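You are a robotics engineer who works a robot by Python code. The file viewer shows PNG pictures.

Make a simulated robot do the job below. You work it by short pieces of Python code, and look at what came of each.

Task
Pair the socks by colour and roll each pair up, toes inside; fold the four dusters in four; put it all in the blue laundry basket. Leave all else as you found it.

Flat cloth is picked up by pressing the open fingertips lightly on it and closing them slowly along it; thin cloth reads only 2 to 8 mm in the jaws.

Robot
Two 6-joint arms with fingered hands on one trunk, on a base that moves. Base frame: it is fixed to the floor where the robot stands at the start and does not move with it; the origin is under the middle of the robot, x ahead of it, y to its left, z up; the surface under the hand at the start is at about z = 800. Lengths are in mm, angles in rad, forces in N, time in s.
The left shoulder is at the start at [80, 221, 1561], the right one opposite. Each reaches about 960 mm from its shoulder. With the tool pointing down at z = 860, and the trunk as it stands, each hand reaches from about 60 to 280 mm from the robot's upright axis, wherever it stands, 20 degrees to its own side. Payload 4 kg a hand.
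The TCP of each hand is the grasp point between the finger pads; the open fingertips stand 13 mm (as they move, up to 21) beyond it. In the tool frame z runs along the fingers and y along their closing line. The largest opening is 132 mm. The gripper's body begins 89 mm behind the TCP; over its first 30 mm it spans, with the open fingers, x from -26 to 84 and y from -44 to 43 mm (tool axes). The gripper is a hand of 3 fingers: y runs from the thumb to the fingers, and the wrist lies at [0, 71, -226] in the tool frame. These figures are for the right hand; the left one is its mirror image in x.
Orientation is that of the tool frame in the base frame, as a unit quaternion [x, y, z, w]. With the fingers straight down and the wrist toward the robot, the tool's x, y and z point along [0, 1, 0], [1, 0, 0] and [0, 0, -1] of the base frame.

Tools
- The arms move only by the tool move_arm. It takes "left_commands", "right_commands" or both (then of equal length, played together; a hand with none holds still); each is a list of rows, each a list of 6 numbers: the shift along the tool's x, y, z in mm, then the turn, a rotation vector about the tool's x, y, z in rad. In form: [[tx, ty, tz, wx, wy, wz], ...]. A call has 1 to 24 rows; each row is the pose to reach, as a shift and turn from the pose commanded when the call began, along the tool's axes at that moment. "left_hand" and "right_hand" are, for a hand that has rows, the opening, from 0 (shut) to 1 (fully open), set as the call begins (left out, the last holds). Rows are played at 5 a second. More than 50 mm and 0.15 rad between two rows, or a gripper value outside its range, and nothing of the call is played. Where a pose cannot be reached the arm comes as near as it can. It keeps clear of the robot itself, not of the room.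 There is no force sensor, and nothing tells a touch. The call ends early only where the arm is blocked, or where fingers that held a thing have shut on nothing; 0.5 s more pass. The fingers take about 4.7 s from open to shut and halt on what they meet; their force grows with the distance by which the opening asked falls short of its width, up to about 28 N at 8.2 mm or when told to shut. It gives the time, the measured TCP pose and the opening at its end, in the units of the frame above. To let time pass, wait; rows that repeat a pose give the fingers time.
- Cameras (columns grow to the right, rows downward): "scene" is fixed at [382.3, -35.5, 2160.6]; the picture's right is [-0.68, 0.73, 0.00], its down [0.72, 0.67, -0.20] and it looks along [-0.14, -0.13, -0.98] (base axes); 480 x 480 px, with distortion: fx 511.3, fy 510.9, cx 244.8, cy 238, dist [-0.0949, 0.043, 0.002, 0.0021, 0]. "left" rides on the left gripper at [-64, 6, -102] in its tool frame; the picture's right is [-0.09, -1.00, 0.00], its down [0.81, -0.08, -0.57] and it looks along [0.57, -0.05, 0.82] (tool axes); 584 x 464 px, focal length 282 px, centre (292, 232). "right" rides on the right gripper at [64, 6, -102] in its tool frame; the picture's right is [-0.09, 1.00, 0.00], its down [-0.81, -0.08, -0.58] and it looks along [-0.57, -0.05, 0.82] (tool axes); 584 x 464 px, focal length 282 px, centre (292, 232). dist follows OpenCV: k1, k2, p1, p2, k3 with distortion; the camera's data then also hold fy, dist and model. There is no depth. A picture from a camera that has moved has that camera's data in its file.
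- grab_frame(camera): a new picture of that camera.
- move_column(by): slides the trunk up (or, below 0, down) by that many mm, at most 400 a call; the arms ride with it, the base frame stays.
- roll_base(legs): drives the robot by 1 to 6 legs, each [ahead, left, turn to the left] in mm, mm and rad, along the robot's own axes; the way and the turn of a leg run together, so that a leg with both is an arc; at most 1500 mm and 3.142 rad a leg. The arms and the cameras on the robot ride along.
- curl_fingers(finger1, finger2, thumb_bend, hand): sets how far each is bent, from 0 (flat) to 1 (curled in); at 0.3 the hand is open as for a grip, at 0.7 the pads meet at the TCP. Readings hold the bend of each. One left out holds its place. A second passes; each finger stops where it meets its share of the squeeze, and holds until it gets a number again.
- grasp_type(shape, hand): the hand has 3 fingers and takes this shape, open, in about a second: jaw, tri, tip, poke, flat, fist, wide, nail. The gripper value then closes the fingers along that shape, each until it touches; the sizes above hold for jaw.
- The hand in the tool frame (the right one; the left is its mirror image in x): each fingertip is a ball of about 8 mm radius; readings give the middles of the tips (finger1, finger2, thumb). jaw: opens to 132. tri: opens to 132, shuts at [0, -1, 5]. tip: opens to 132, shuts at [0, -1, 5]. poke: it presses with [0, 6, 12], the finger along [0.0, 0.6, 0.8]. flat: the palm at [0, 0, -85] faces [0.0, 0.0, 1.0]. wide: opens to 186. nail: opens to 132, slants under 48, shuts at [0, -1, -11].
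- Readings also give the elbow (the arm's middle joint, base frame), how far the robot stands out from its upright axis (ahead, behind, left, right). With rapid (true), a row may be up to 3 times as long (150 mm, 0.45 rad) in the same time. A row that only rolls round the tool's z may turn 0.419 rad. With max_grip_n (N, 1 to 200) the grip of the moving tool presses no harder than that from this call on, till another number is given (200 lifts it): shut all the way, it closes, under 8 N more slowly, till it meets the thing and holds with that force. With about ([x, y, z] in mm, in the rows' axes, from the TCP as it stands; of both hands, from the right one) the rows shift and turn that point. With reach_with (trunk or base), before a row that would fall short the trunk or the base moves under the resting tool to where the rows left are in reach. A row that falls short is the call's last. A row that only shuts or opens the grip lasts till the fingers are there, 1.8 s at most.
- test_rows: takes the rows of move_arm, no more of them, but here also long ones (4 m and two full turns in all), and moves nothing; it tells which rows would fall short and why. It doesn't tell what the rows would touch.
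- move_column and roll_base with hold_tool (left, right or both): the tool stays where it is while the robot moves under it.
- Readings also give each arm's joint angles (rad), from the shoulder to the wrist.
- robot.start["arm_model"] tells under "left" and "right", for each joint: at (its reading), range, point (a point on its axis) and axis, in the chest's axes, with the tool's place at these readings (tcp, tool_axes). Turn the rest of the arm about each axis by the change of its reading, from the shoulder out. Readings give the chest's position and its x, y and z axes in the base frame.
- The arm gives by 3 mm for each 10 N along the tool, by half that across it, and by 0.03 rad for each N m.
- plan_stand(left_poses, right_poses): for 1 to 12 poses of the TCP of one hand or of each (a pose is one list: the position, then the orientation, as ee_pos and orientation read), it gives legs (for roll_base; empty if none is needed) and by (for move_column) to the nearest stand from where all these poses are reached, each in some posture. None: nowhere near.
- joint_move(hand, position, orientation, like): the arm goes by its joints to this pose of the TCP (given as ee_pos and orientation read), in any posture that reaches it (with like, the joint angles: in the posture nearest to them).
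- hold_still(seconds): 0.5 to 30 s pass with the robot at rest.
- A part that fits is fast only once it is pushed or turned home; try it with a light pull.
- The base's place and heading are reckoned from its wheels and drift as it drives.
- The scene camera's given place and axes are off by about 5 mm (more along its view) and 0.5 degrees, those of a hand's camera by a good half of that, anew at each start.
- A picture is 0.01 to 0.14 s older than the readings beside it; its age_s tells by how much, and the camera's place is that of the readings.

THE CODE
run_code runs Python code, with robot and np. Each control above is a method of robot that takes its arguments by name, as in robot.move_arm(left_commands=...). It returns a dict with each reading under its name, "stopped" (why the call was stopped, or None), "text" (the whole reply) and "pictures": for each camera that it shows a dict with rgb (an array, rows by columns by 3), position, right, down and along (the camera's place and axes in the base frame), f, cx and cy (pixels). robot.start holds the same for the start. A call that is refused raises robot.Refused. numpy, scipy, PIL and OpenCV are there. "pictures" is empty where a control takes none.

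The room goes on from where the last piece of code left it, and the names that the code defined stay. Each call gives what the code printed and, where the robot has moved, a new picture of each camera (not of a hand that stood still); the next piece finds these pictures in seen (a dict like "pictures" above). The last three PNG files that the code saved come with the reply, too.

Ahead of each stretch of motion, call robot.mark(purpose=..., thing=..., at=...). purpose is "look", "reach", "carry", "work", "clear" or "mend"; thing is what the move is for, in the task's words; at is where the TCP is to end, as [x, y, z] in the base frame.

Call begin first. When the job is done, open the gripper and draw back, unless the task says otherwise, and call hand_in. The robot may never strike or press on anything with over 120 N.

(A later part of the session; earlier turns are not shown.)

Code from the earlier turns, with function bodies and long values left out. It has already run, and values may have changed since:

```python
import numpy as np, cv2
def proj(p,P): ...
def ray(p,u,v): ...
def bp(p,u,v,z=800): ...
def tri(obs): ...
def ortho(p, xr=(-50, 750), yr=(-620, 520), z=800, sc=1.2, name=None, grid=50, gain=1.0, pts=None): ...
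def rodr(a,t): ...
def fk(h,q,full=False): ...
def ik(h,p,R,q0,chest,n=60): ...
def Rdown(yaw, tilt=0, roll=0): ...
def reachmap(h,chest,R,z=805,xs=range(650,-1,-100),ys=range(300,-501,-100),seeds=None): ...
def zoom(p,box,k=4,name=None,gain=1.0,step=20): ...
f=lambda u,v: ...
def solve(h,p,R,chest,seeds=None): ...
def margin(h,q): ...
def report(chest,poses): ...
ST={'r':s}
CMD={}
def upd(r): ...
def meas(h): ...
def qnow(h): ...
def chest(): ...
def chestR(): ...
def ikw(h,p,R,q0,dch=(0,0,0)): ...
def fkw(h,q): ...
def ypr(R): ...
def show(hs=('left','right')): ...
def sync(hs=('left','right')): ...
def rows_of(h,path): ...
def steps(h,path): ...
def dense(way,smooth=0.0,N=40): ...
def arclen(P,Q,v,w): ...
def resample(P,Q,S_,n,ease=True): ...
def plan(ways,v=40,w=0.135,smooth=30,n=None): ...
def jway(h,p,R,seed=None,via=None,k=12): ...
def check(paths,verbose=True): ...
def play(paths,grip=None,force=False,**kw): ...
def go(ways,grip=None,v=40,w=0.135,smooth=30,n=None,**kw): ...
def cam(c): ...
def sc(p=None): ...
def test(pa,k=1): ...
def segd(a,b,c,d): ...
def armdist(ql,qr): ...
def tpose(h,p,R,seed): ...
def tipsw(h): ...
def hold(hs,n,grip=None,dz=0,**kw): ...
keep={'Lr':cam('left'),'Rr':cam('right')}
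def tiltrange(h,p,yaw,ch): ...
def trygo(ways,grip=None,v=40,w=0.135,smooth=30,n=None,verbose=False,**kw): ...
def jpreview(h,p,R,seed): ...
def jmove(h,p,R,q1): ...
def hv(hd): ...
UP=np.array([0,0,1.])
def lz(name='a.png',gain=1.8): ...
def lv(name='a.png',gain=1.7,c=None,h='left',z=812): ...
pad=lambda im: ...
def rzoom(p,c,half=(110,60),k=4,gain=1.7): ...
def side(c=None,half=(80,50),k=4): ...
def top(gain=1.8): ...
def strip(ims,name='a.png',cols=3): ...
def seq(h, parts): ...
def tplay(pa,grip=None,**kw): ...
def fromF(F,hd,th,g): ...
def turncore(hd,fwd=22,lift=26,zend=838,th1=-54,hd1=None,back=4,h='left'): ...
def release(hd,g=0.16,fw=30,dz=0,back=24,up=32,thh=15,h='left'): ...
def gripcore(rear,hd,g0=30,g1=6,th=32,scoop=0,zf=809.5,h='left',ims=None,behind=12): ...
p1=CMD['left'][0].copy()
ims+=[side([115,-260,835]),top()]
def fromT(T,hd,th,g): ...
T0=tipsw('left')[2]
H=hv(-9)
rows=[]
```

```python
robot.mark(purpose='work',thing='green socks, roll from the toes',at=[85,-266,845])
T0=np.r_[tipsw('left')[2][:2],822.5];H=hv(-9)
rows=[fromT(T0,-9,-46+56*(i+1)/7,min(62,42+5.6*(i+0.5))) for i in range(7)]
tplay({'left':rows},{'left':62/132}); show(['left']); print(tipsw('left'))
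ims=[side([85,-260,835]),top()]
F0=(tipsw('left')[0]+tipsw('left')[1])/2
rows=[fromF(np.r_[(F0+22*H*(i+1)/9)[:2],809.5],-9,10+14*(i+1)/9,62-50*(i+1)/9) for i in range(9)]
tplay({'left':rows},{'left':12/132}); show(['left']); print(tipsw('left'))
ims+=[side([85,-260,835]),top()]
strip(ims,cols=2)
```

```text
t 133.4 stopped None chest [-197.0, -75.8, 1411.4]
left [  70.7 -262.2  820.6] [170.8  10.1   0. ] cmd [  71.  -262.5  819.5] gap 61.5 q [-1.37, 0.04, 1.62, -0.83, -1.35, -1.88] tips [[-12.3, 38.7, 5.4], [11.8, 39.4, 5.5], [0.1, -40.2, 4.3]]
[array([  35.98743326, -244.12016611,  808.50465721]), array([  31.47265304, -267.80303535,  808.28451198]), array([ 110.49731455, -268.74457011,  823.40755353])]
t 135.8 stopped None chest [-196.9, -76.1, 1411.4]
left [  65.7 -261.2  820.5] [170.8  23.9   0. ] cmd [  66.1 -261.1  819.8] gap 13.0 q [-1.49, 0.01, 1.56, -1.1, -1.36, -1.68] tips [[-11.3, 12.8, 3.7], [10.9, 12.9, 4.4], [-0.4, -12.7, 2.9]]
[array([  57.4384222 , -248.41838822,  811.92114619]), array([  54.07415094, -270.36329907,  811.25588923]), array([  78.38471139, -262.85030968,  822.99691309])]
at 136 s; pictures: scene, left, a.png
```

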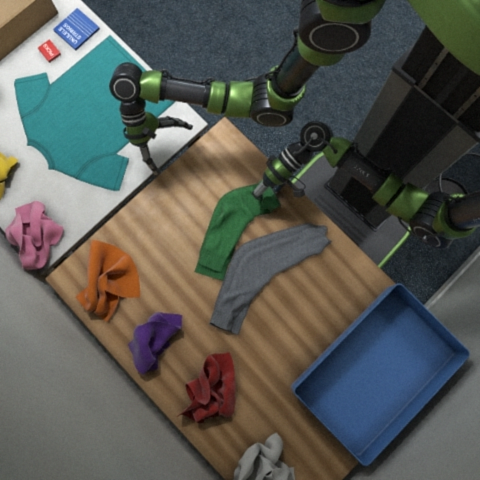

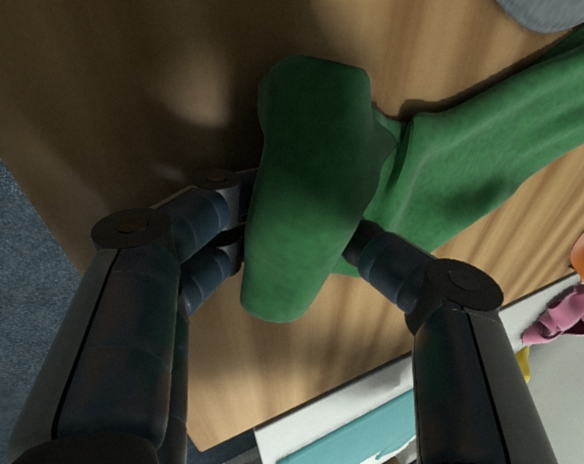

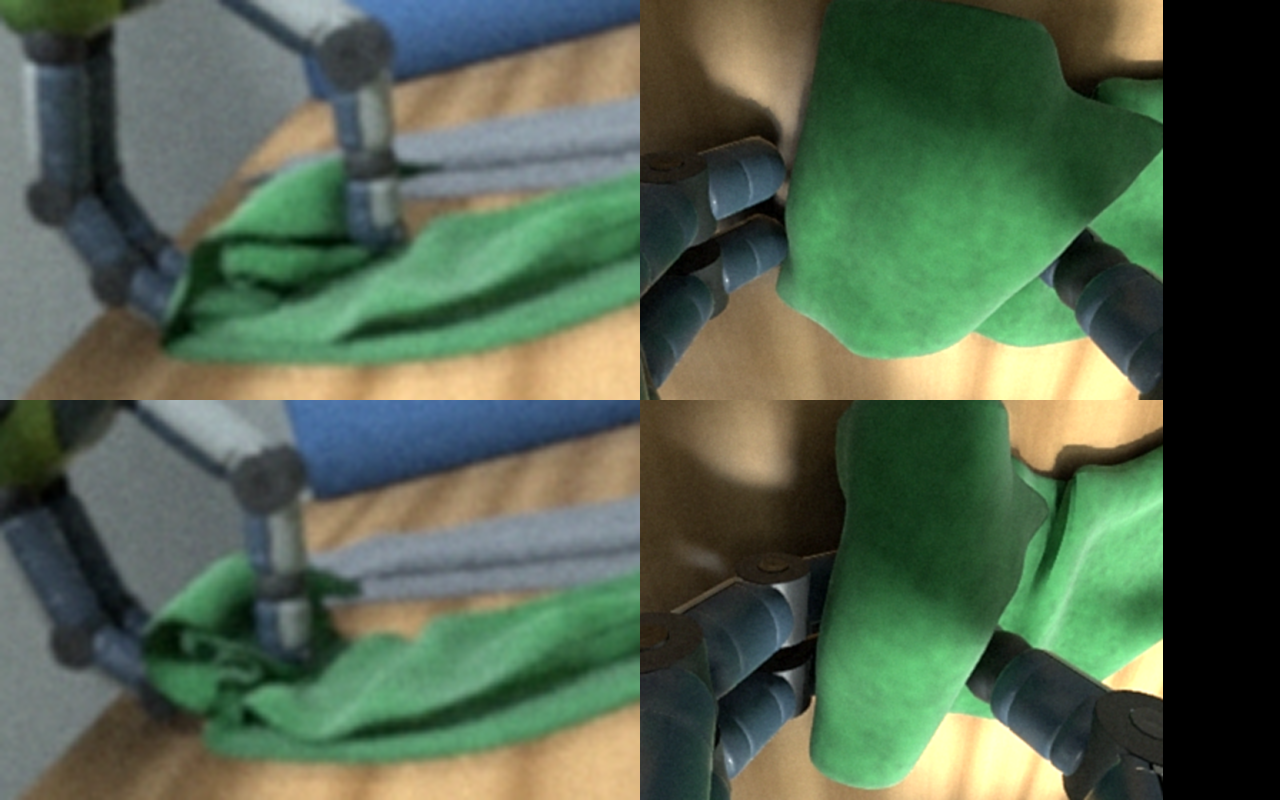

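```python
turncore(-7,fwd=24,lift=14,zend=835,back=2,th1=-52); show(['left']); print(tipsw('left'))
strip([side([95,-260,835]),top()],cols=2)
```

```text
t 138.8 stopped None chest [-196.0, -76.5, 1411.4]
left [  89.9 -263.4  836. ] [173.1 -52.1  -0.2] cmd [  89.9 -264.   835. ] gap 10.5 q [-0.89, 0.48, 1.02, 0.15, -1.64, -2.37] tips [[-12.6, 14.2, 5.6], [11.8, 15.0, 5.1], [0.2, -13.0, 4.3]]
[array([  78.41864426, -249.28962412,  843.79972839]), array([  75.30406739, -273.49238225,  844.68058591]), array([  94.43150565, -264.13579585,  823.09829232])]
at 139 s; pictures: scene, left, a.png
```

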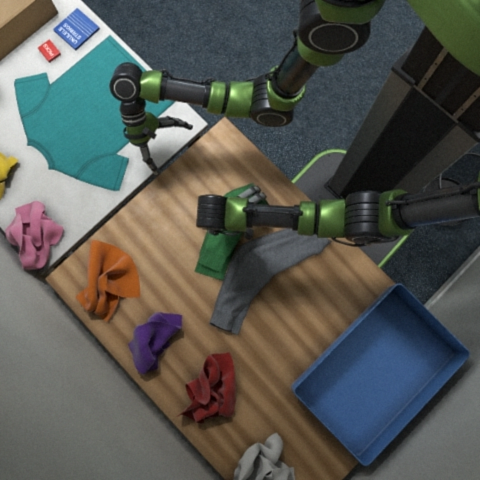

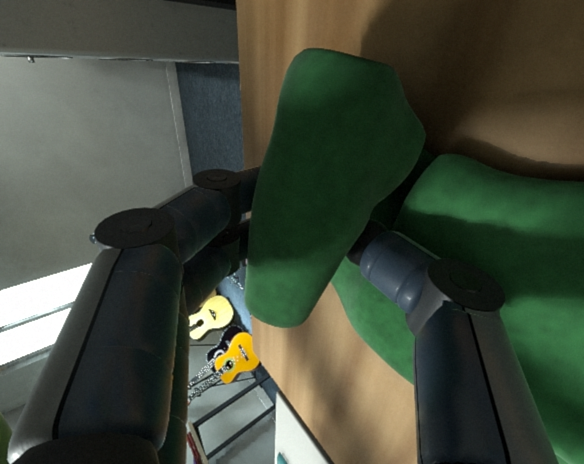

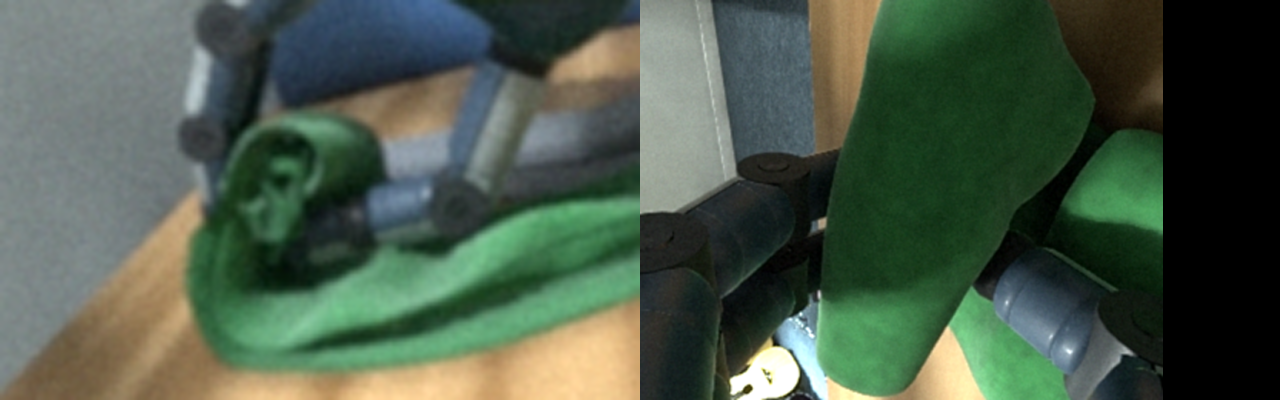

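```python
def fromFT(F,T,hd,base):
    # F,T: (s,z) along heading from base point
    d=np.array(T,float)-F;th=np.degrees(np.arctan2(d[1],d[0]));g=np.linalg.norm(d)-17
    Tw=np.r_[np.array(base)[:2]+T[0]*hv(hd)[:2],T[1]]
    return fromT(Tw,hd,th,g),th,g
T0=tipsw('left')[2];H=hv(-7)
rows=[fromT(np.r_[(T0+dx*H)[:2],z],-7,th,g) for dx,z,th,g in [(2,823,-53,13),(6,823,-54,19),(12,823,-55,25),(19,823,-55,30),(27,823,-54,32),(35,823,-52,32),(43,824,-48,32)]]
tplay({'left':rows},{'left':32/132}); show(['left']); print(tipsw('left'))
strip([side([95,-260,835]),top()],cols=2)
```

```text
t 141.0 stopped None chest [-195.6, -76.7, 1411.4]
left [ 123.7 -267.4  845.4] [172.9 -48.   -0. ] cmd [ 123.5 -267.7  845.3] gap 31.0 q [-0.87, 0.51, 1.01, 0.09, -1.62, -2.39] tips [[-11.5, 24.1, 4.6], [11.0, 23.2, 5.7], [-0.7, -25.9, 4.3]]
[array([ 105.72228583, -253.57600846,  860.22966793]), array([ 102.72419861, -275.87566228,  858.81301252]), array([ 137.82341231, -268.4448119 ,  823.28151016])]
at 141 s; pictures: scene, left, a.png
```

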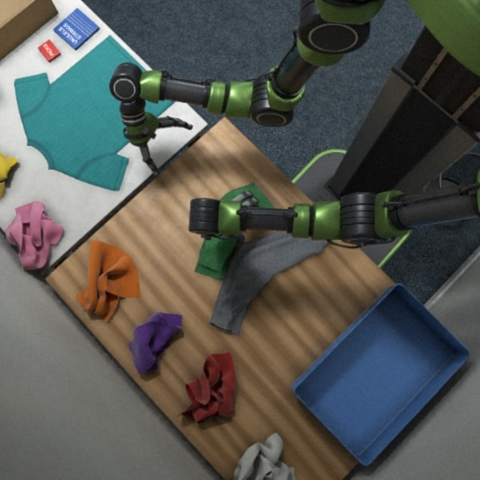

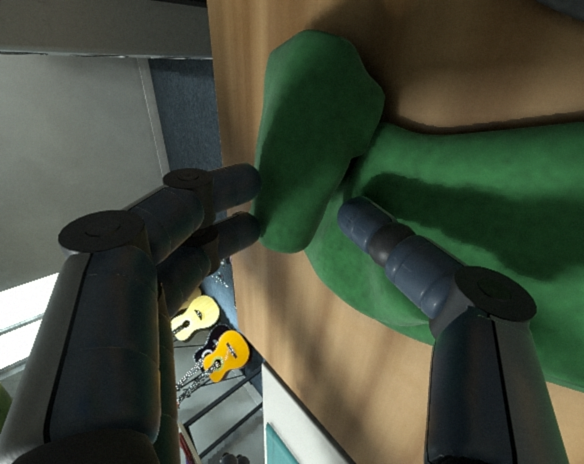

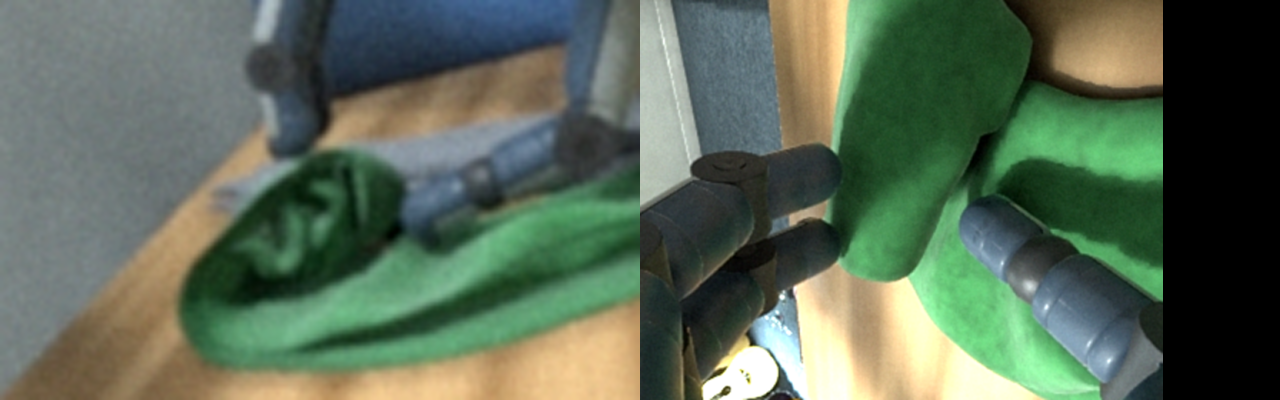

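```python
def regrip(front,hd,length,zT=832,g1=16,th1=35,ffwd=24,h='left',ims=None,bump=10):
    # front: (x,y) for the thumb, just ahead of the bundle; length: thumb to fingers along the table
    H=hv(hd);Tn=tipsw(h)[2];yp=ypr(CMD[h][1]);hd0=(yp[0]%360)-180;t0=yp[1];gs=ST['r'][h+'_finger_gap']
    th=np.degrees(np.arctan2(zT-809.5,length));g0=np.hypot(zT-809.5,length)-17
    n=max(int(np.ceil((th-t0)/8.3)),int(np.ceil((g0-gs)/5.6)))
    T1=np.r_[front,zT];rows=[]
    for i in range(n):
        f=(i+1)/n
        rows.append(fromT(Tn+(T1-Tn)*min(1,f*1.5)+UP*bump*np.sin(np.pi*f),hd0+(hd-hd0)*f,t0+(th-t0)*f,min(g0,gs+5.6*(i+0.6))))
    if not tplay({h:rows},{h:g0/132}): return False
    if ims is not None: ims+=[side(T1-H*length/2),top()]
    F0=np.r_[(T1-length*H)[:2],809.5];m=int(np.ceil((g0-g1)/5.6))
    rows=[fromF(F0+ffwd*H*(i+1)/m,hd,th+(th1-th)*((i+1)/m)**1.5,g0+(g1-g0)*(i+1)/m) for i in range(m)]
    ok=tplay({h:rows},{h:g1/132})
    if ims is not None: ims+=[side()]
    return ok
ims=[]
if regrip([137,-269],-5,84,ims=ims):
    show(['left'])
    turncore(-5,fwd=24,lift=16,zend=838,back=2,th1=-50); show(['left']); ims+=[side([110,-260,835]),top()]
strip(ims)
```

```text
t 145.8 stopped None chest [-196.9, -76.1, 1411.4]
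left [  87.6 -264.3  823.9] [1.751e+02 3.480e+01 1.000e-01] cmd [  87.4 -264.7  822.8] gap 14.0 q [-1.52, 0.05, 1.43, -1.32, -1.42, -1.51] tips [[-11.7, 15.0, 5.3], [11.9, 13.4, 4.9], [0.0, -13.6, 3.2]]
t 148.6 stopped None chest [-195.8, -76.5, 1411.4]
left [ 111.5 -266.4  838.6] [175.  -50.1   0. ] cmd [ 111.3 -266.8  838. ] gap 11.8 q [-0.87, 0.5, 1.0, 0.12, -1.62, -2.36] tips [[-12.5, 15.3, 6.6], [12.6, 15.2, 4.7], [-0.2, -14.8, 3.8]]
at 149 s; pictures: scene, left, a.png
```

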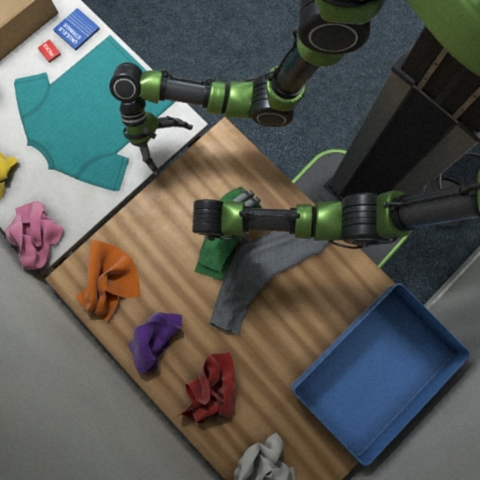

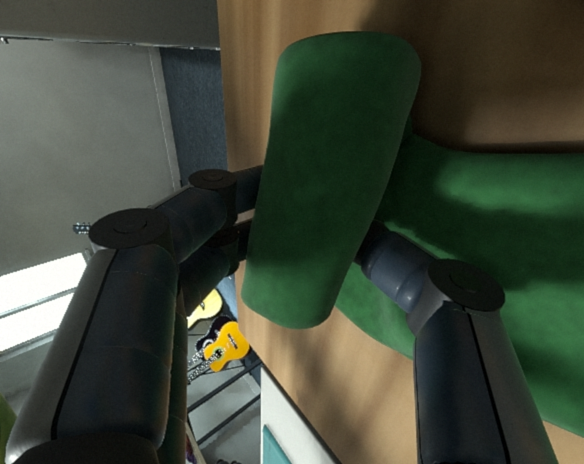

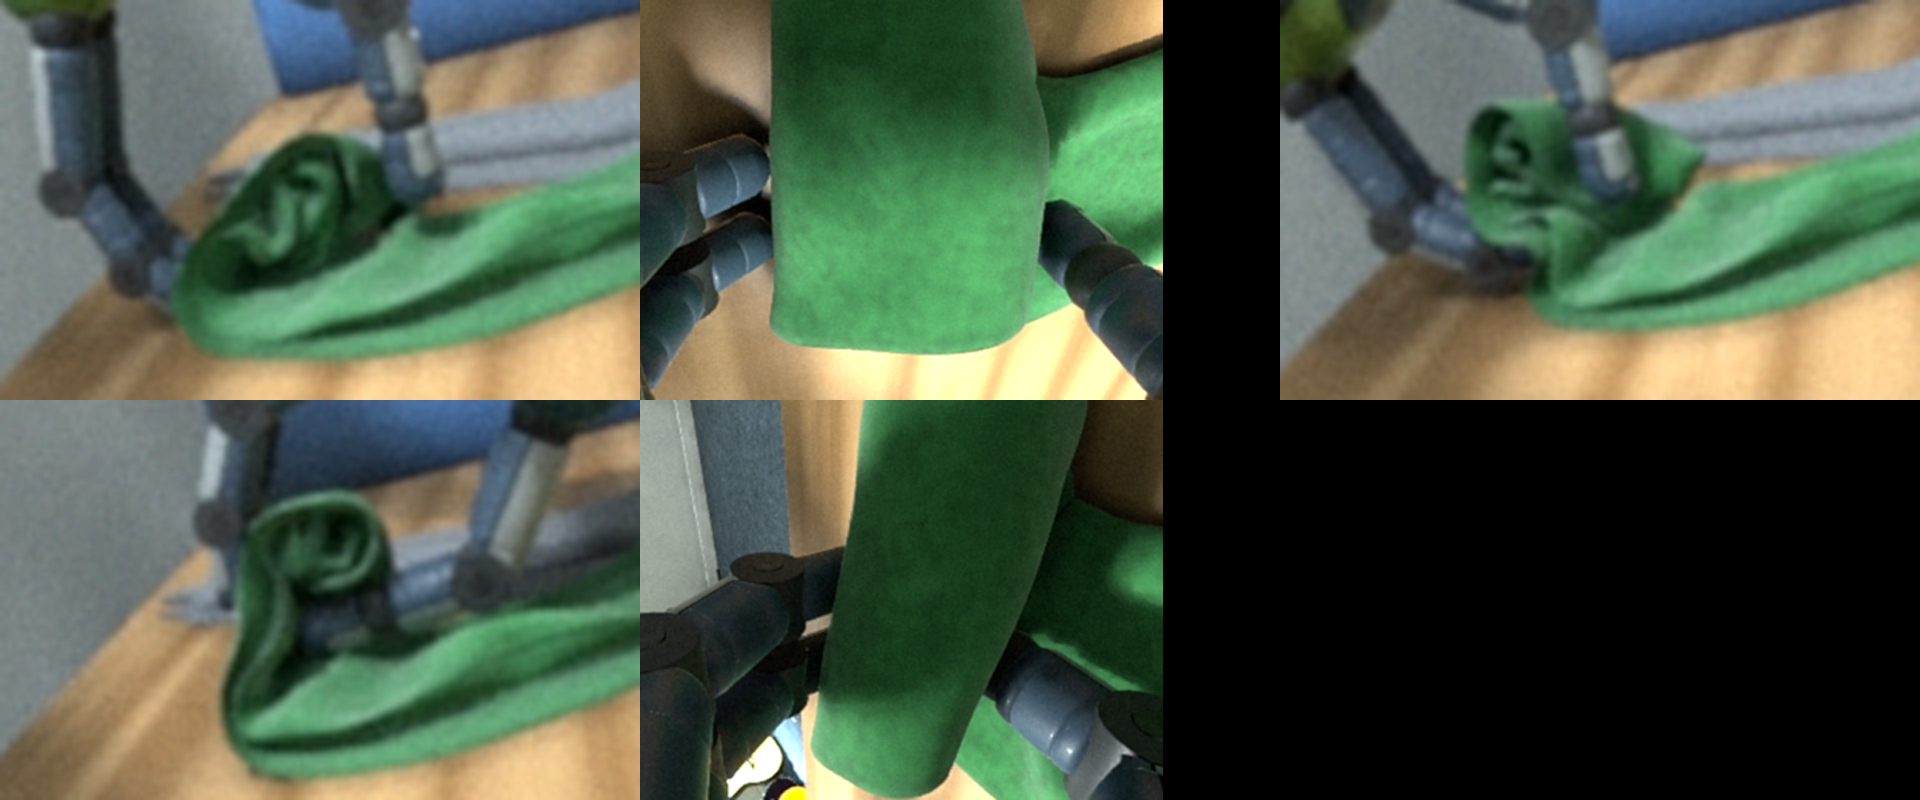

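```python
T0=tipsw('left')[2];H=hv(-5);print(T0)
rows=[fromT(np.r_[(T0+dx*H)[:2],z],-5,th,g) for dx,z,th,g in [(3,824,-52,15),(8,823,-53,20),(15,823,-54,26),(23,823,-54,31),(32,823,-53,33),(41,823,-50,33),(50,823,-46,33),(59,824,-41,33),(67,826,-36,33)]]
tplay({'left':rows},{'left':33/132}); show(['left']); print(tipsw('left'))
strip([side([120,-260,835]),top()],cols=2)
```

```text
[ 118.07459766 -266.77785076  824.81044256]
t 151.0 stopped None chest [-195.9, -76.5, 1411.4]
left [ 166.4 -270.6  845.4] [ 1.75e+02 -3.59e+01 -1.00e-01] cmd [ 166.6 -271.   844.2] gap 31.8 q [-0.87, 0.49, 1.11, -0.05, -1.55, -2.36] tips [[-11.7, 25.1, 5.9], [11.8, 25.1, 5.2], [0.1, -26.0, 4.5]]
[array([ 143.73269273, -256.86504207,  855.36263578]), array([ 142.0750863 , -280.31075685,  855.90189386]), array([ 184.73611399, -272.29691693,  826.50112711])]
at 151 s; pictures: scene, left, a.png
```

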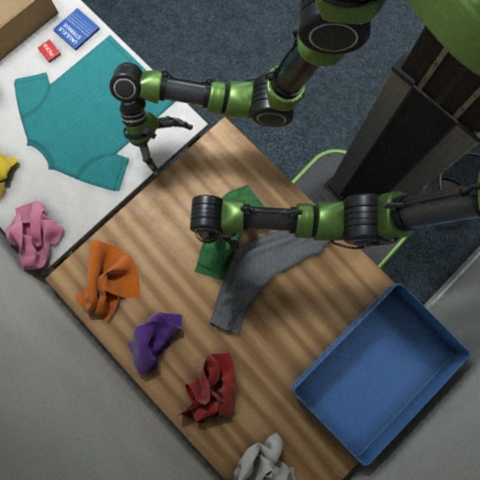

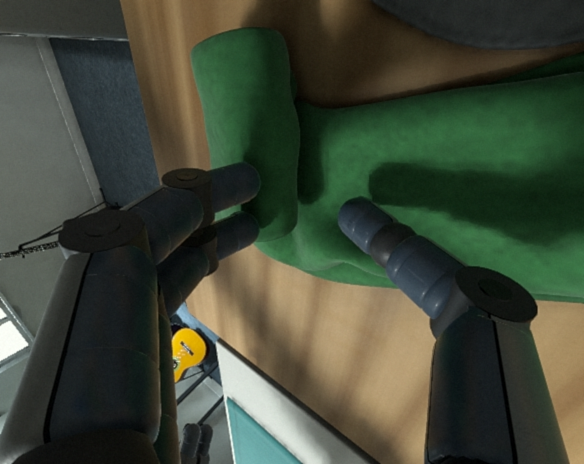

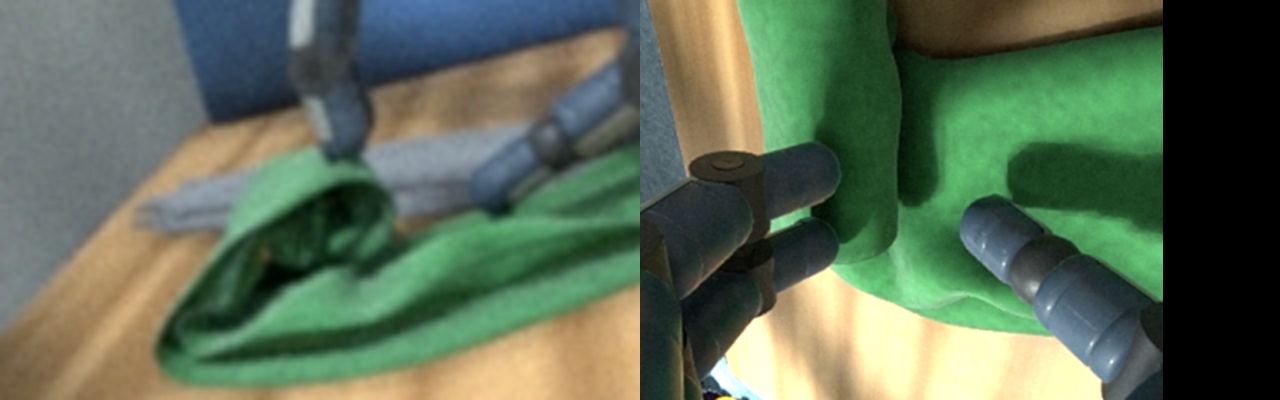

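```python
def gripat(C,hd,th,g0,g1,h='left',ims=None,lift=16,shift=0):
    # C: centre of the roll; the tips close on it across the middle at tilt th
    H=hv(hd);R=Rdown(hd+180,th);p=np.array(C,float)-R@np.array([0,0,4.5])
    pc,Rc=CMD[h];yp=ypr(Rc);hd0=(yp[0]%360)-180;t0=yp[1];gs=ST['r'][h+'_finger_gap']
    n=max(int(np.ceil(abs(th-t0)/8.3)),int(np.ceil((g0-gs)/5.6)),4)+1
    rows=[]
    for i in range(n):
        f=(i+1)/n;fr=min(1,(i+1)/(n-1))
        rows.append((pc+(p-pc)*f+UP*lift*np.sin(np.pi*f**0.85),Rdown(hd0+(hd-hd0)*fr+180,t0+(th-t0)*fr)))
    if not tplay({h:rows},{h:g0/132}): return False
    if ims is not None: ims+=[side(C)]
    m=max(2,int(np.ceil((g0-g1)/5.6))-1)
    ok=tplay({h:[(p+shift*H*(i+1)/m,R) for i in range(m)]},{h:g1/132})
    if ims is not None: ims+=[side(C)]
    return ok
ims=[]
if gripat([133,-266,835],-3,30,58,18,ims=ims,lift=22):
    show(['left'])
    turncore(-3,fwd=-6,lift=8,zend=843,back=4,th1=-48); show(['left']); ims+=[side([120,-260,835]),top()]
strip(ims,cols=2)
```

```text
t 156.2 stopped None chest [-196.7, -76.2, 1411.4]
left [ 130.7 -265.6  839.9] [177.1  30.3  -0. ] cmd [ 130.8 -265.9  838.9] gap 15.5 q [-1.39, 0.08, 1.49, -1.22, -1.35, -1.64] tips [[-12.1, 14.5, 5.1], [12.5, 14.5, 4.9], [0.3, -14.8, 3.8]]
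t 159.0 stopped None chest [-195.9, -76.5, 1411.4]
left [ 124.1 -265.2  843.5] [176.8 -47.9  -0. ] cmd [ 124.8 -265.6  843. ] gap 17.5 q [-0.86, 0.49, 1.04, 0.1, -1.63, -2.34] tips [[-12.3, 16.7, 5.1], [12.8, 16.6, 6.1], [0.2, -19.5, 4.7]]
at 159 s; pictures: scene, left, a.png
```

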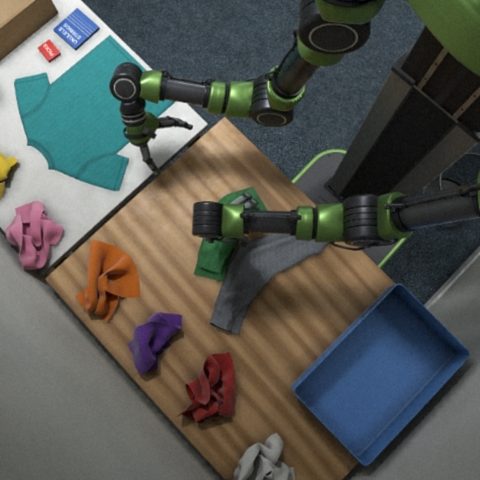

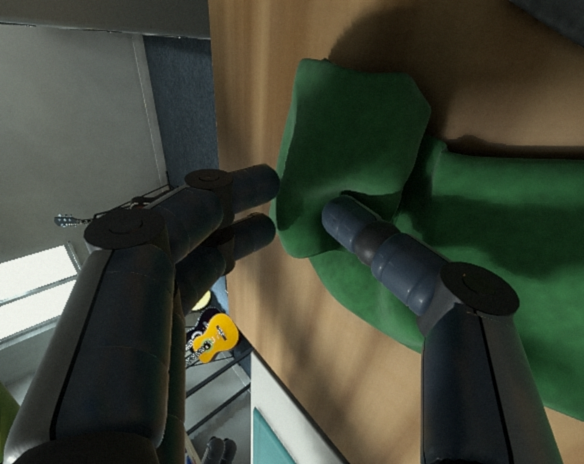

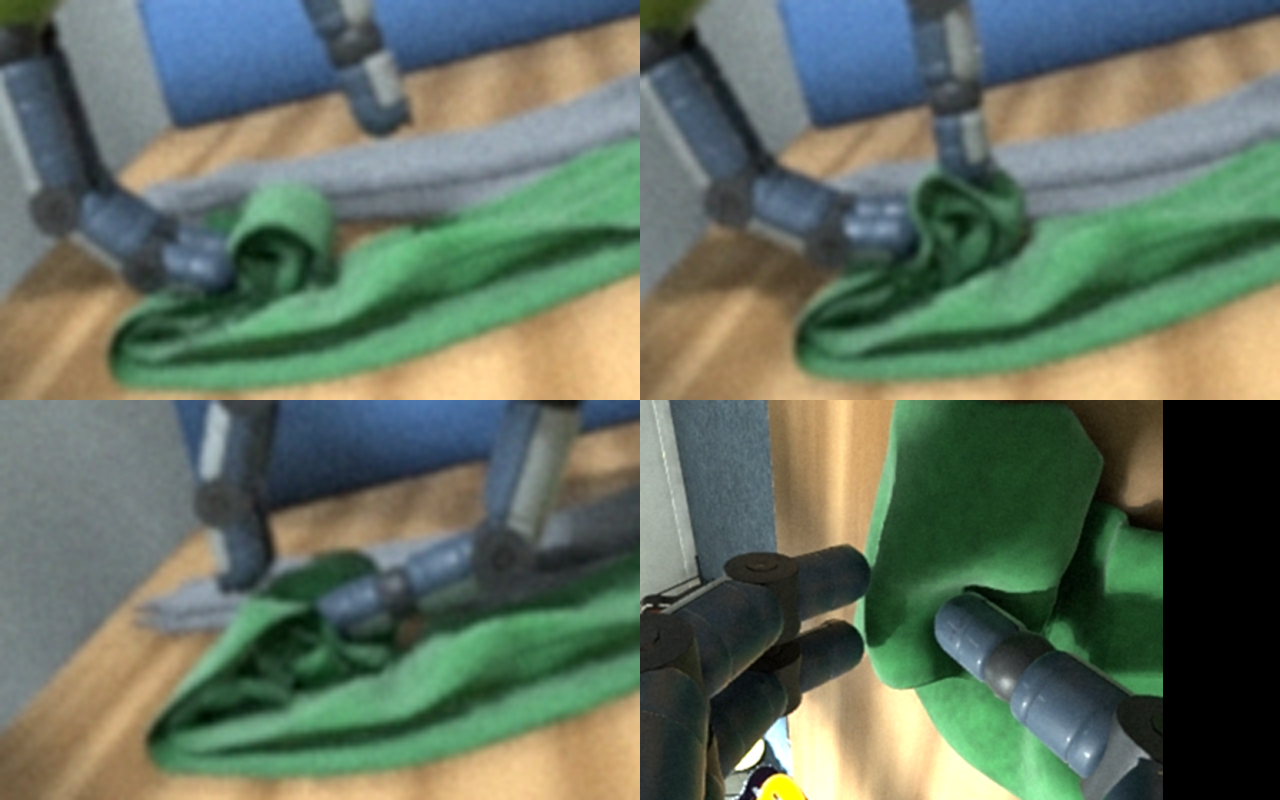

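```python
p2=CMD['left'][0].copy();H=hv(-3)
trygo({'left':[(p2+8*H+14*UP,Rdown(177,-40)),(p2-2*H+34*UP,Rdown(177,-10)),(p2-45*H+32*UP,Rdown(177,18))]},grip={'left':34/132},v=18,w=0.148,smooth=14)
upd(robot.roll_base(legs=[[85,-15,0]],hold_tool='left')); sync(); show()
keep['c6']=lv('b.png',z=818); strip([side([105,-255,825])])
```

```text
t 162.6 stopped None chest [-193.0, -76.8, 1411.4]
left [  80.8 -263.1  876.4] [ 1.771e+02  1.640e+01 -1.000e-01] cmd [  80.8 -263.1  876.4] gap 33.0 q [-1.42, 0.07, 1.71, -0.96, -1.52, -1.86] tips [[-12.6, 25.8, 6.4], [12.1, 25.0, 5.8], [-0.4, -25.4, 4.4]]
right [ 154.1 -520.4  865.3] [-170.   -11.8  -30.1] cmd [ 154.1 -520.4  865.3] gap 131.0 q [0.92, 0.12, 1.64, 0.69, -1.83, 2.45] tips [[11.8, 74.0, 4.8], [-11.8, 73.3, 5.1], [0.1, -75.7, 4.0]]
at 163 s; pictures: scene, right, left, b.png, a.png
```

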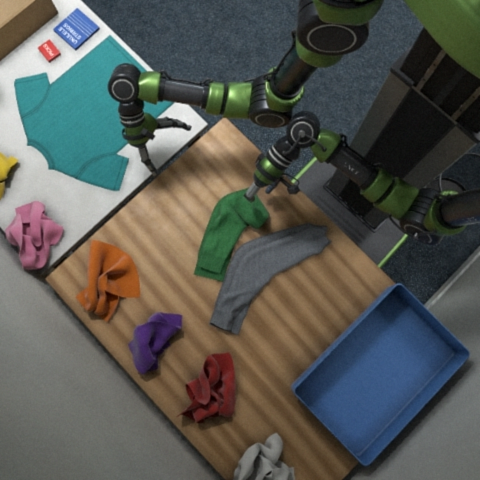

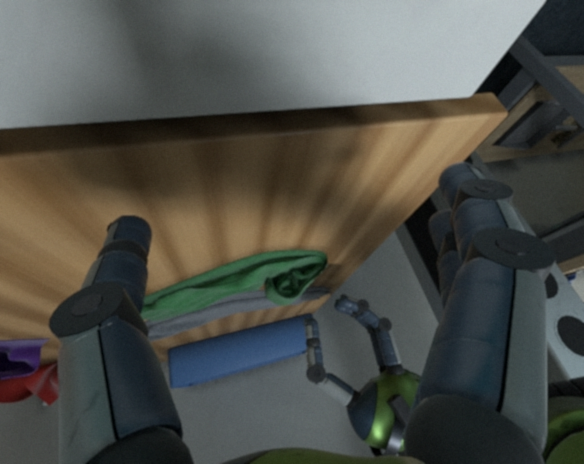

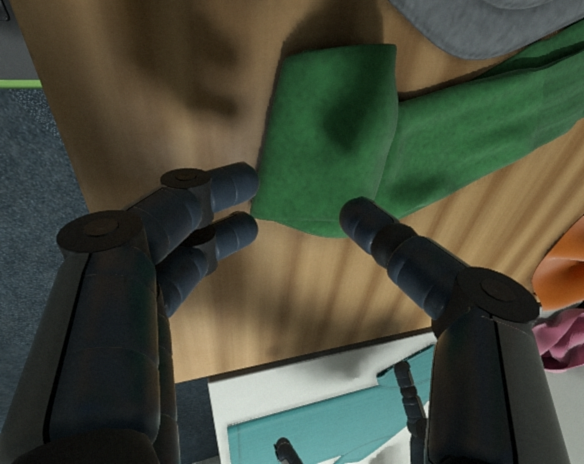

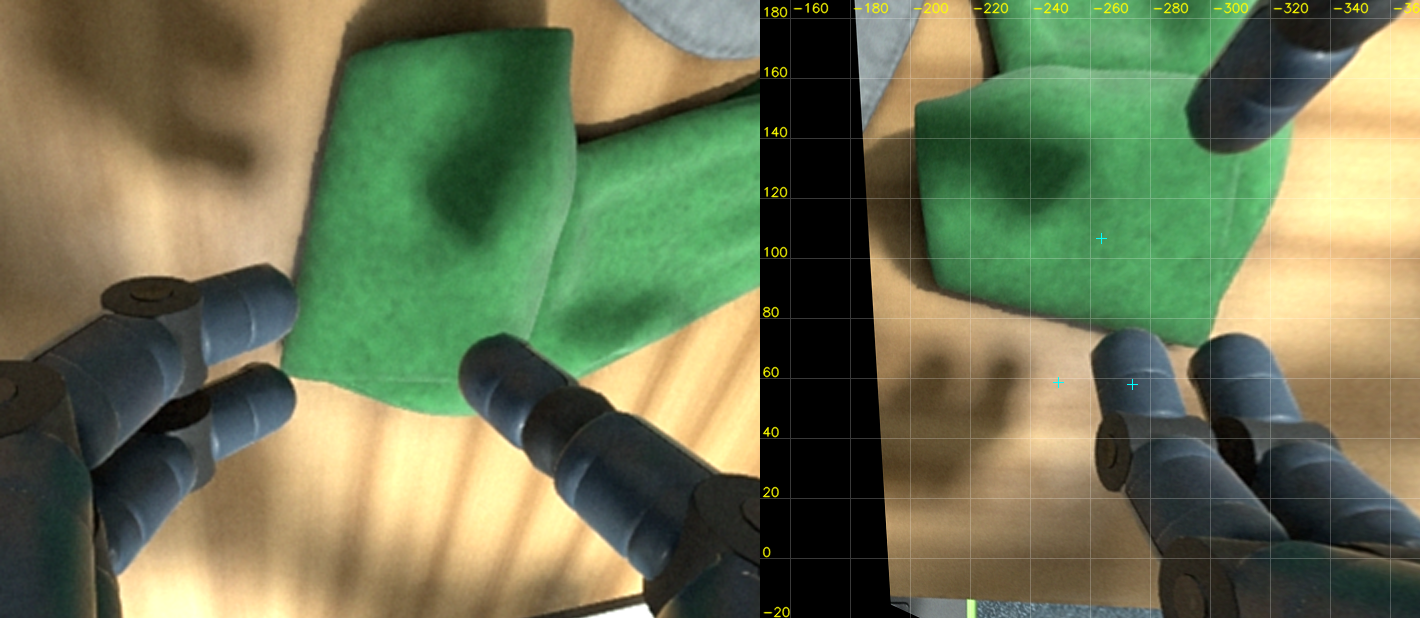

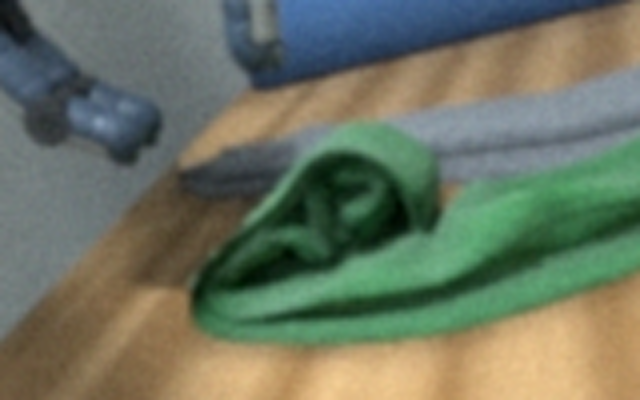

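```python
print([l for l in ST['r']['text'].split('\n') if not l.startswith(('left_','right_'))])
```

```text
['t: 162.6', 'trunk travel left (down, up): [-664.0, 176.0]', 'robot x, y, heading: [-192.8, -76.5, -0.003]', 'stands out: [430.0, 290.0, 300.0, 630.0]', 'chest position: [-193.0, -76.8, 1411.4]', 'chest axes: [[1.0, -0.0037, -0.0004], [0.0037, 1.0, 0.0013], [0.0004, -0.0013, 1.0]]', 'cut short: leg 1']
at 163 s; pictures: none, as the robot has not moved
```

```python
for p,yw in (([190,-262,848],183),([205,-260,848],185)):
    print(p,[(t,round(ikw('left',p,Rdown(yw,t),[-0.85,0.6,0.8,0.15,-1.6,-2.4])[1],1)) for t in (-35,-45,-55)])
def gripfold(rear,hd,g0=34,th=32,zf=809.5,h='left',ims=None,behind=12,scoop=0,maxn=10):
    H=hv(hd);F0=np.r_[rear,zf]-behind*H
    p0,R0=fromF(F0,hd,th,g0);pc=CMD[h][0]
    mid=p0-8*H+UP*max(20,min(30,pc[2]-p0[2]))
    if not trygo({h:[(mid,Rdown(hd+180,th-4)),(p0,R0)]},grip={h:g0/132},v=18,w=0.14,smooth=14): return False
    if ims is not None: ims.append(side())
    n=int(np.ceil((g0-3)/5.6))
    rows=[fromF(F0+(behind+scoop)*H*(i+1)/n,hd,th,g0+(3-g0)*(i+1)/n) for i in range(n)]
    ok=tplay({h:rows},{h:0},max_grip_n=maxn)
    if ims is not None: ims.append(side())
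    return ok
ims=[]
if gripfold([81,-256],-8,g0=36,ims=ims):
    show(['left']);p1=CMD['left'][0].copy();H=hv(-2)
    trygo({'left':[(p1+UP*24+6*H,Rdown(174,18)),(p1+UP*46+24*H,Rdown(177,-2)),(p1+UP*55+52*H,Rdown(180,-25))]},v=16,w=0.148,smooth=12); show(['left']); ims+=[side([125,-260,845]),top()]
strip(ims,cols=2)
```

```text
[190, -262, 848] [(-35, np.float64(0.0)), (-45, np.float64(0.2)), (-55, np.float64(0.0))]
[205, -260, 848] [(-35, np.float64(0.0)), (-45, np.float64(0.2)), (-55, np.float64(0.2))]
t 166.1 stopped None chest [-192.2, -77.1, 1411.4]
left [  86.7 -256.9  818.9] [172.   31.8  -0. ] cmd [  86.4 -256.8  818.8] gap 0.0 q [-1.51, 0.0, 1.5, -1.26, -1.36, -1.56] tips [[-12.1, 5.0, 7.4], [11.6, 6.2, 6.9], [-0.1, -14.8, 5.5]]
t 168.5 stopped None chest [-191.4, -77.3, 1411.4]
left [ 139.1 -258.7  873.4] [ 1.799e+02 -2.490e+01  1.000e-01] cmd [ 138.3 -258.6  873.8] gap 0.0 q [-0.96, 0.3, 1.5, -0.22, -1.65, -2.22] tips [[-12.0, 6.4, 5.5], [12.0, 6.3, 6.2], [0.2, -12.2, 5.0]]
at 169 s; pictures: scene, left, a.png
```

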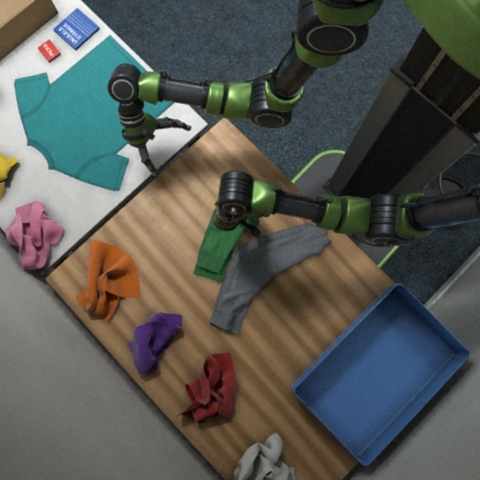

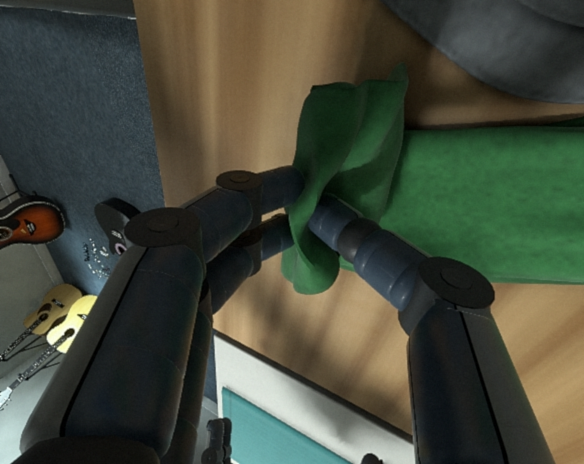

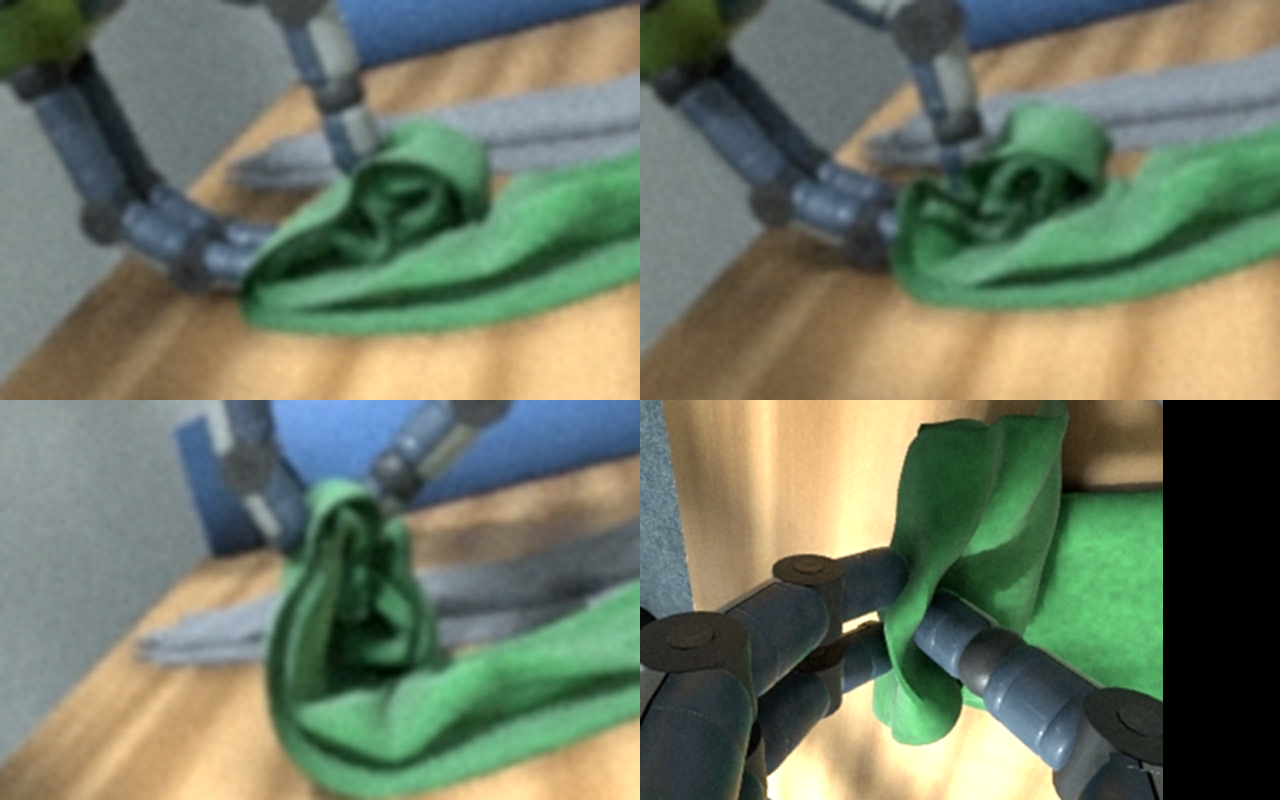

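```python
p1=CMD['left'][0].copy();H=hv(2)
trygo({'left':[(p1+20*H-7*UP,Rdown(182,-40)),(p1+36*H-18*UP,Rdown(183,-50)),(p1+46*H-30*UP,Rdown(184,-55))]},v=12,w=0.148,smooth=10); show(['left']); ims=[side([155,-260,835]),top()]
strip(ims,cols=2)
```

```text
t 172.7 stopped None chest [-190.7, -77.6, 1411.4]
left [ 185.2 -257.2  843.4] [-175.8  -55.    -0.4] cmd [ 184.3 -257.   843.8] gap 0.0 q [-0.72, 0.67, 0.69, 0.18, -1.54, -2.37] tips [[-12.0, 6.4, 5.5], [12.0, 6.3, 6.2], [0.0, -10.5, 5.3]]
at 173 s; pictures: scene, left, a.png
```

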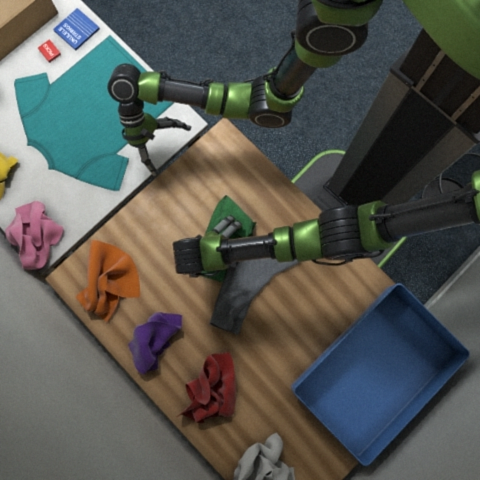

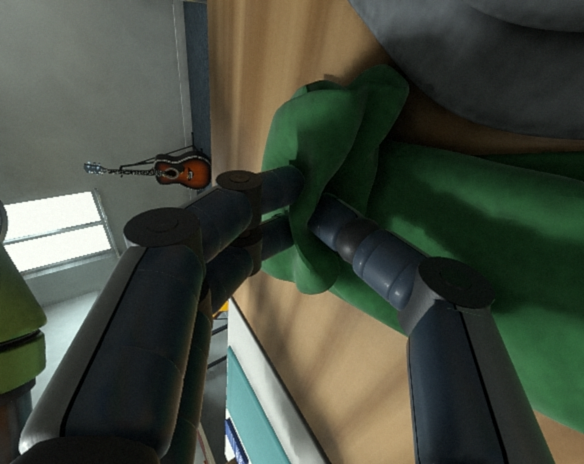

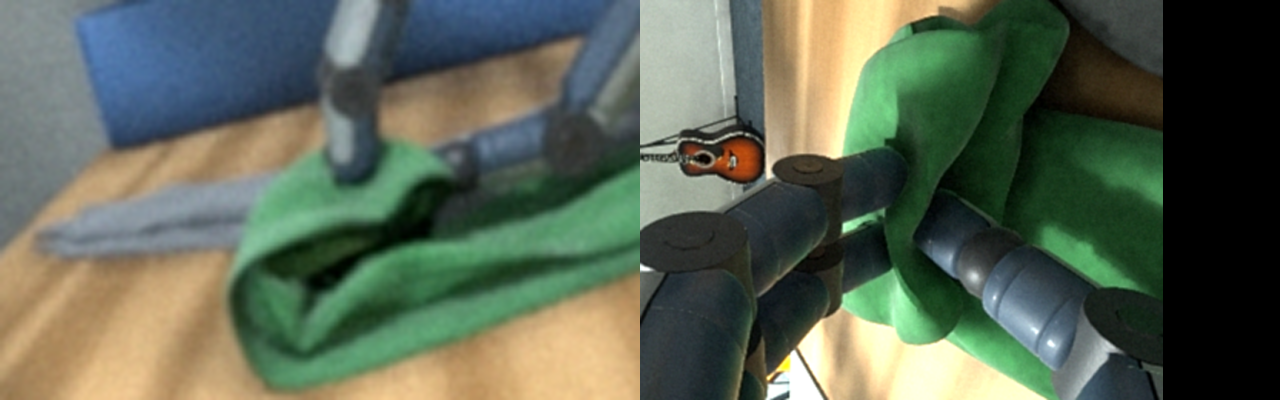

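```python
def letgo(hd,back=55,zT=None,g=30,h='left',hd2=None,up=884):
    T0=tipsw(h)[2];H=hv(hd);t0=ypr(CMD[h][1])[1];z0=T0[2] if zT is None else zT;hd2=hd if hd2 is None else hd2
    rows=[fromT(np.r_[(T0+dx*H)[:2],z],hd,t0+dt,gg) for dx,z,dt,gg in [(2,T0[2],1,6),(6,(T0[2]+z0)/2,4,11),(12,z0,8,17),(19,z0,13,22),(26,z0+2,19,27),(31,z0+9,26,g)]]
    pe=rows[-1][0]
    pa=seq(h,[('rows',rows),('way',[(np.r_[(pe-2*H)[:2],up-6],Rdown(hd2+180,t0+50)),(np.r_[(pe-back*H)[:2],up],Rdown(hd2+180,20))],dict(v=18,w=0.148,smooth=12))])
    return tplay({h:pa},{h:(g+4)/132})
letgo(4,back=60,zT=828,hd2=7); show(['left'])
keep['c7']=lv('b.png',z=822); strip([side([160,-255,825])])
```

```text
t 176.3 stopped None chest [-191.7, -77.3, 1411.4]
left [ 139.6 -260.7  883.8] [-173.    20.2    0. ] cmd [ 138.9 -260.4  884. ] gap 36.0 q [-1.32, 0.15, 1.61, -1.04, -1.55, -1.79] tips [[-12.2, 24.8, 5.3], [11.3, 24.6, 5.0], [0.3, -26.8, 3.6]]
at 176 s; pictures: scene, left, b.png, a.png
```

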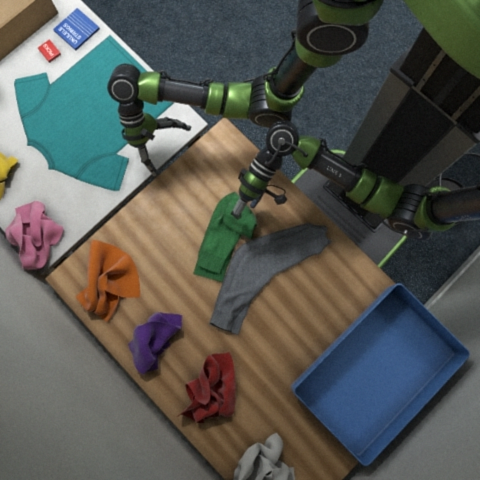

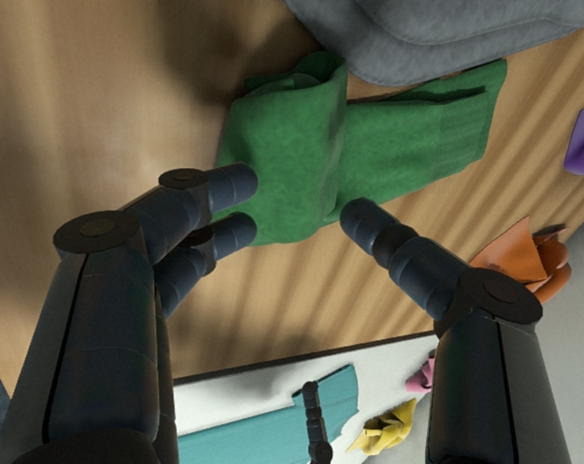

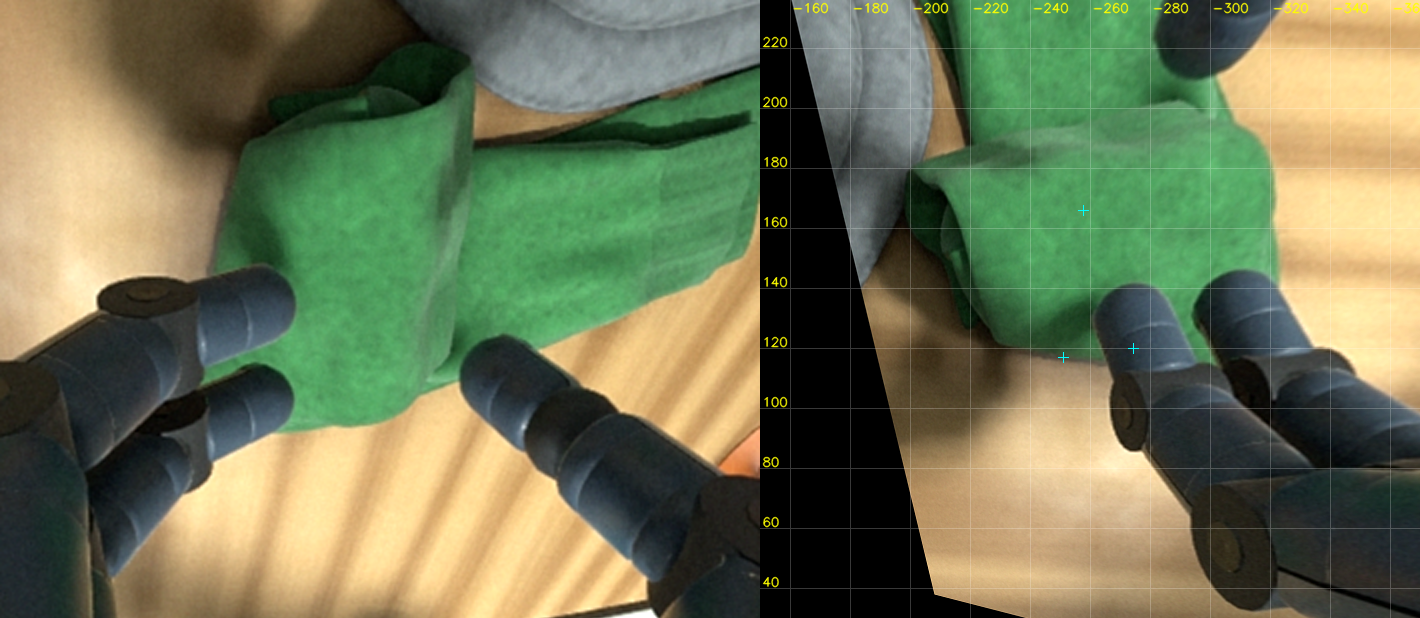

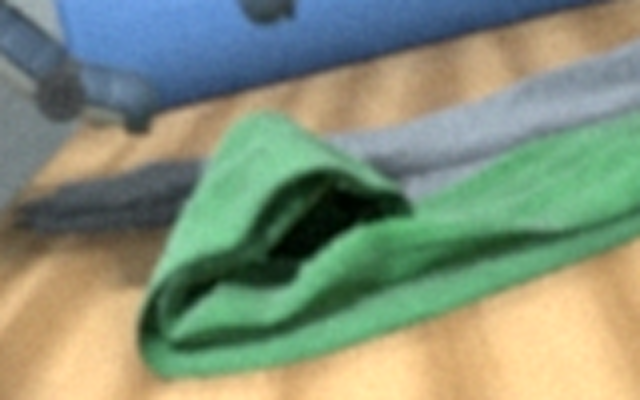

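```python
ims=[]
if gripfold([117,-264],0,g0=44,th=33,ims=ims):
    show(['left']);p1=CMD['left'][0].copy();H=hv(2)
    trygo({'left':[(p1+UP*24+4*H,Rdown(181,18)),(p1+UP*45+20*H,Rdown(183,-2)),(p1+UP*53+46*H,Rdown(186,-27))]},v=16,w=0.148,smooth=12); ims+=[side([160,-260,845]),top()]
    show(['left'])
strip(ims,cols=2)
```

```text
NOT PLAYED: ['left hand would fall short: row 2, 3, 4, 5 (row 2: the arm would meet the other arm; short by 16.0 mm and 0.105 rad; another posture of the arm reaches the last pose; with reach_with the robot looks for a place from which the rows are in reach)']
Traceback (most recent call last):
  File "code64", line 7, in <module>
    strip(ims,cols=2)
    ~~~~~^^^^^^^^^^^^
  File "code42", line 7, in strip
    h=max(i.shape[0] for i in ims);w=max(i.shape[1] for i in ims)
ValueError: max() iterable argument is empty
at 176 s; pictures: scene
```

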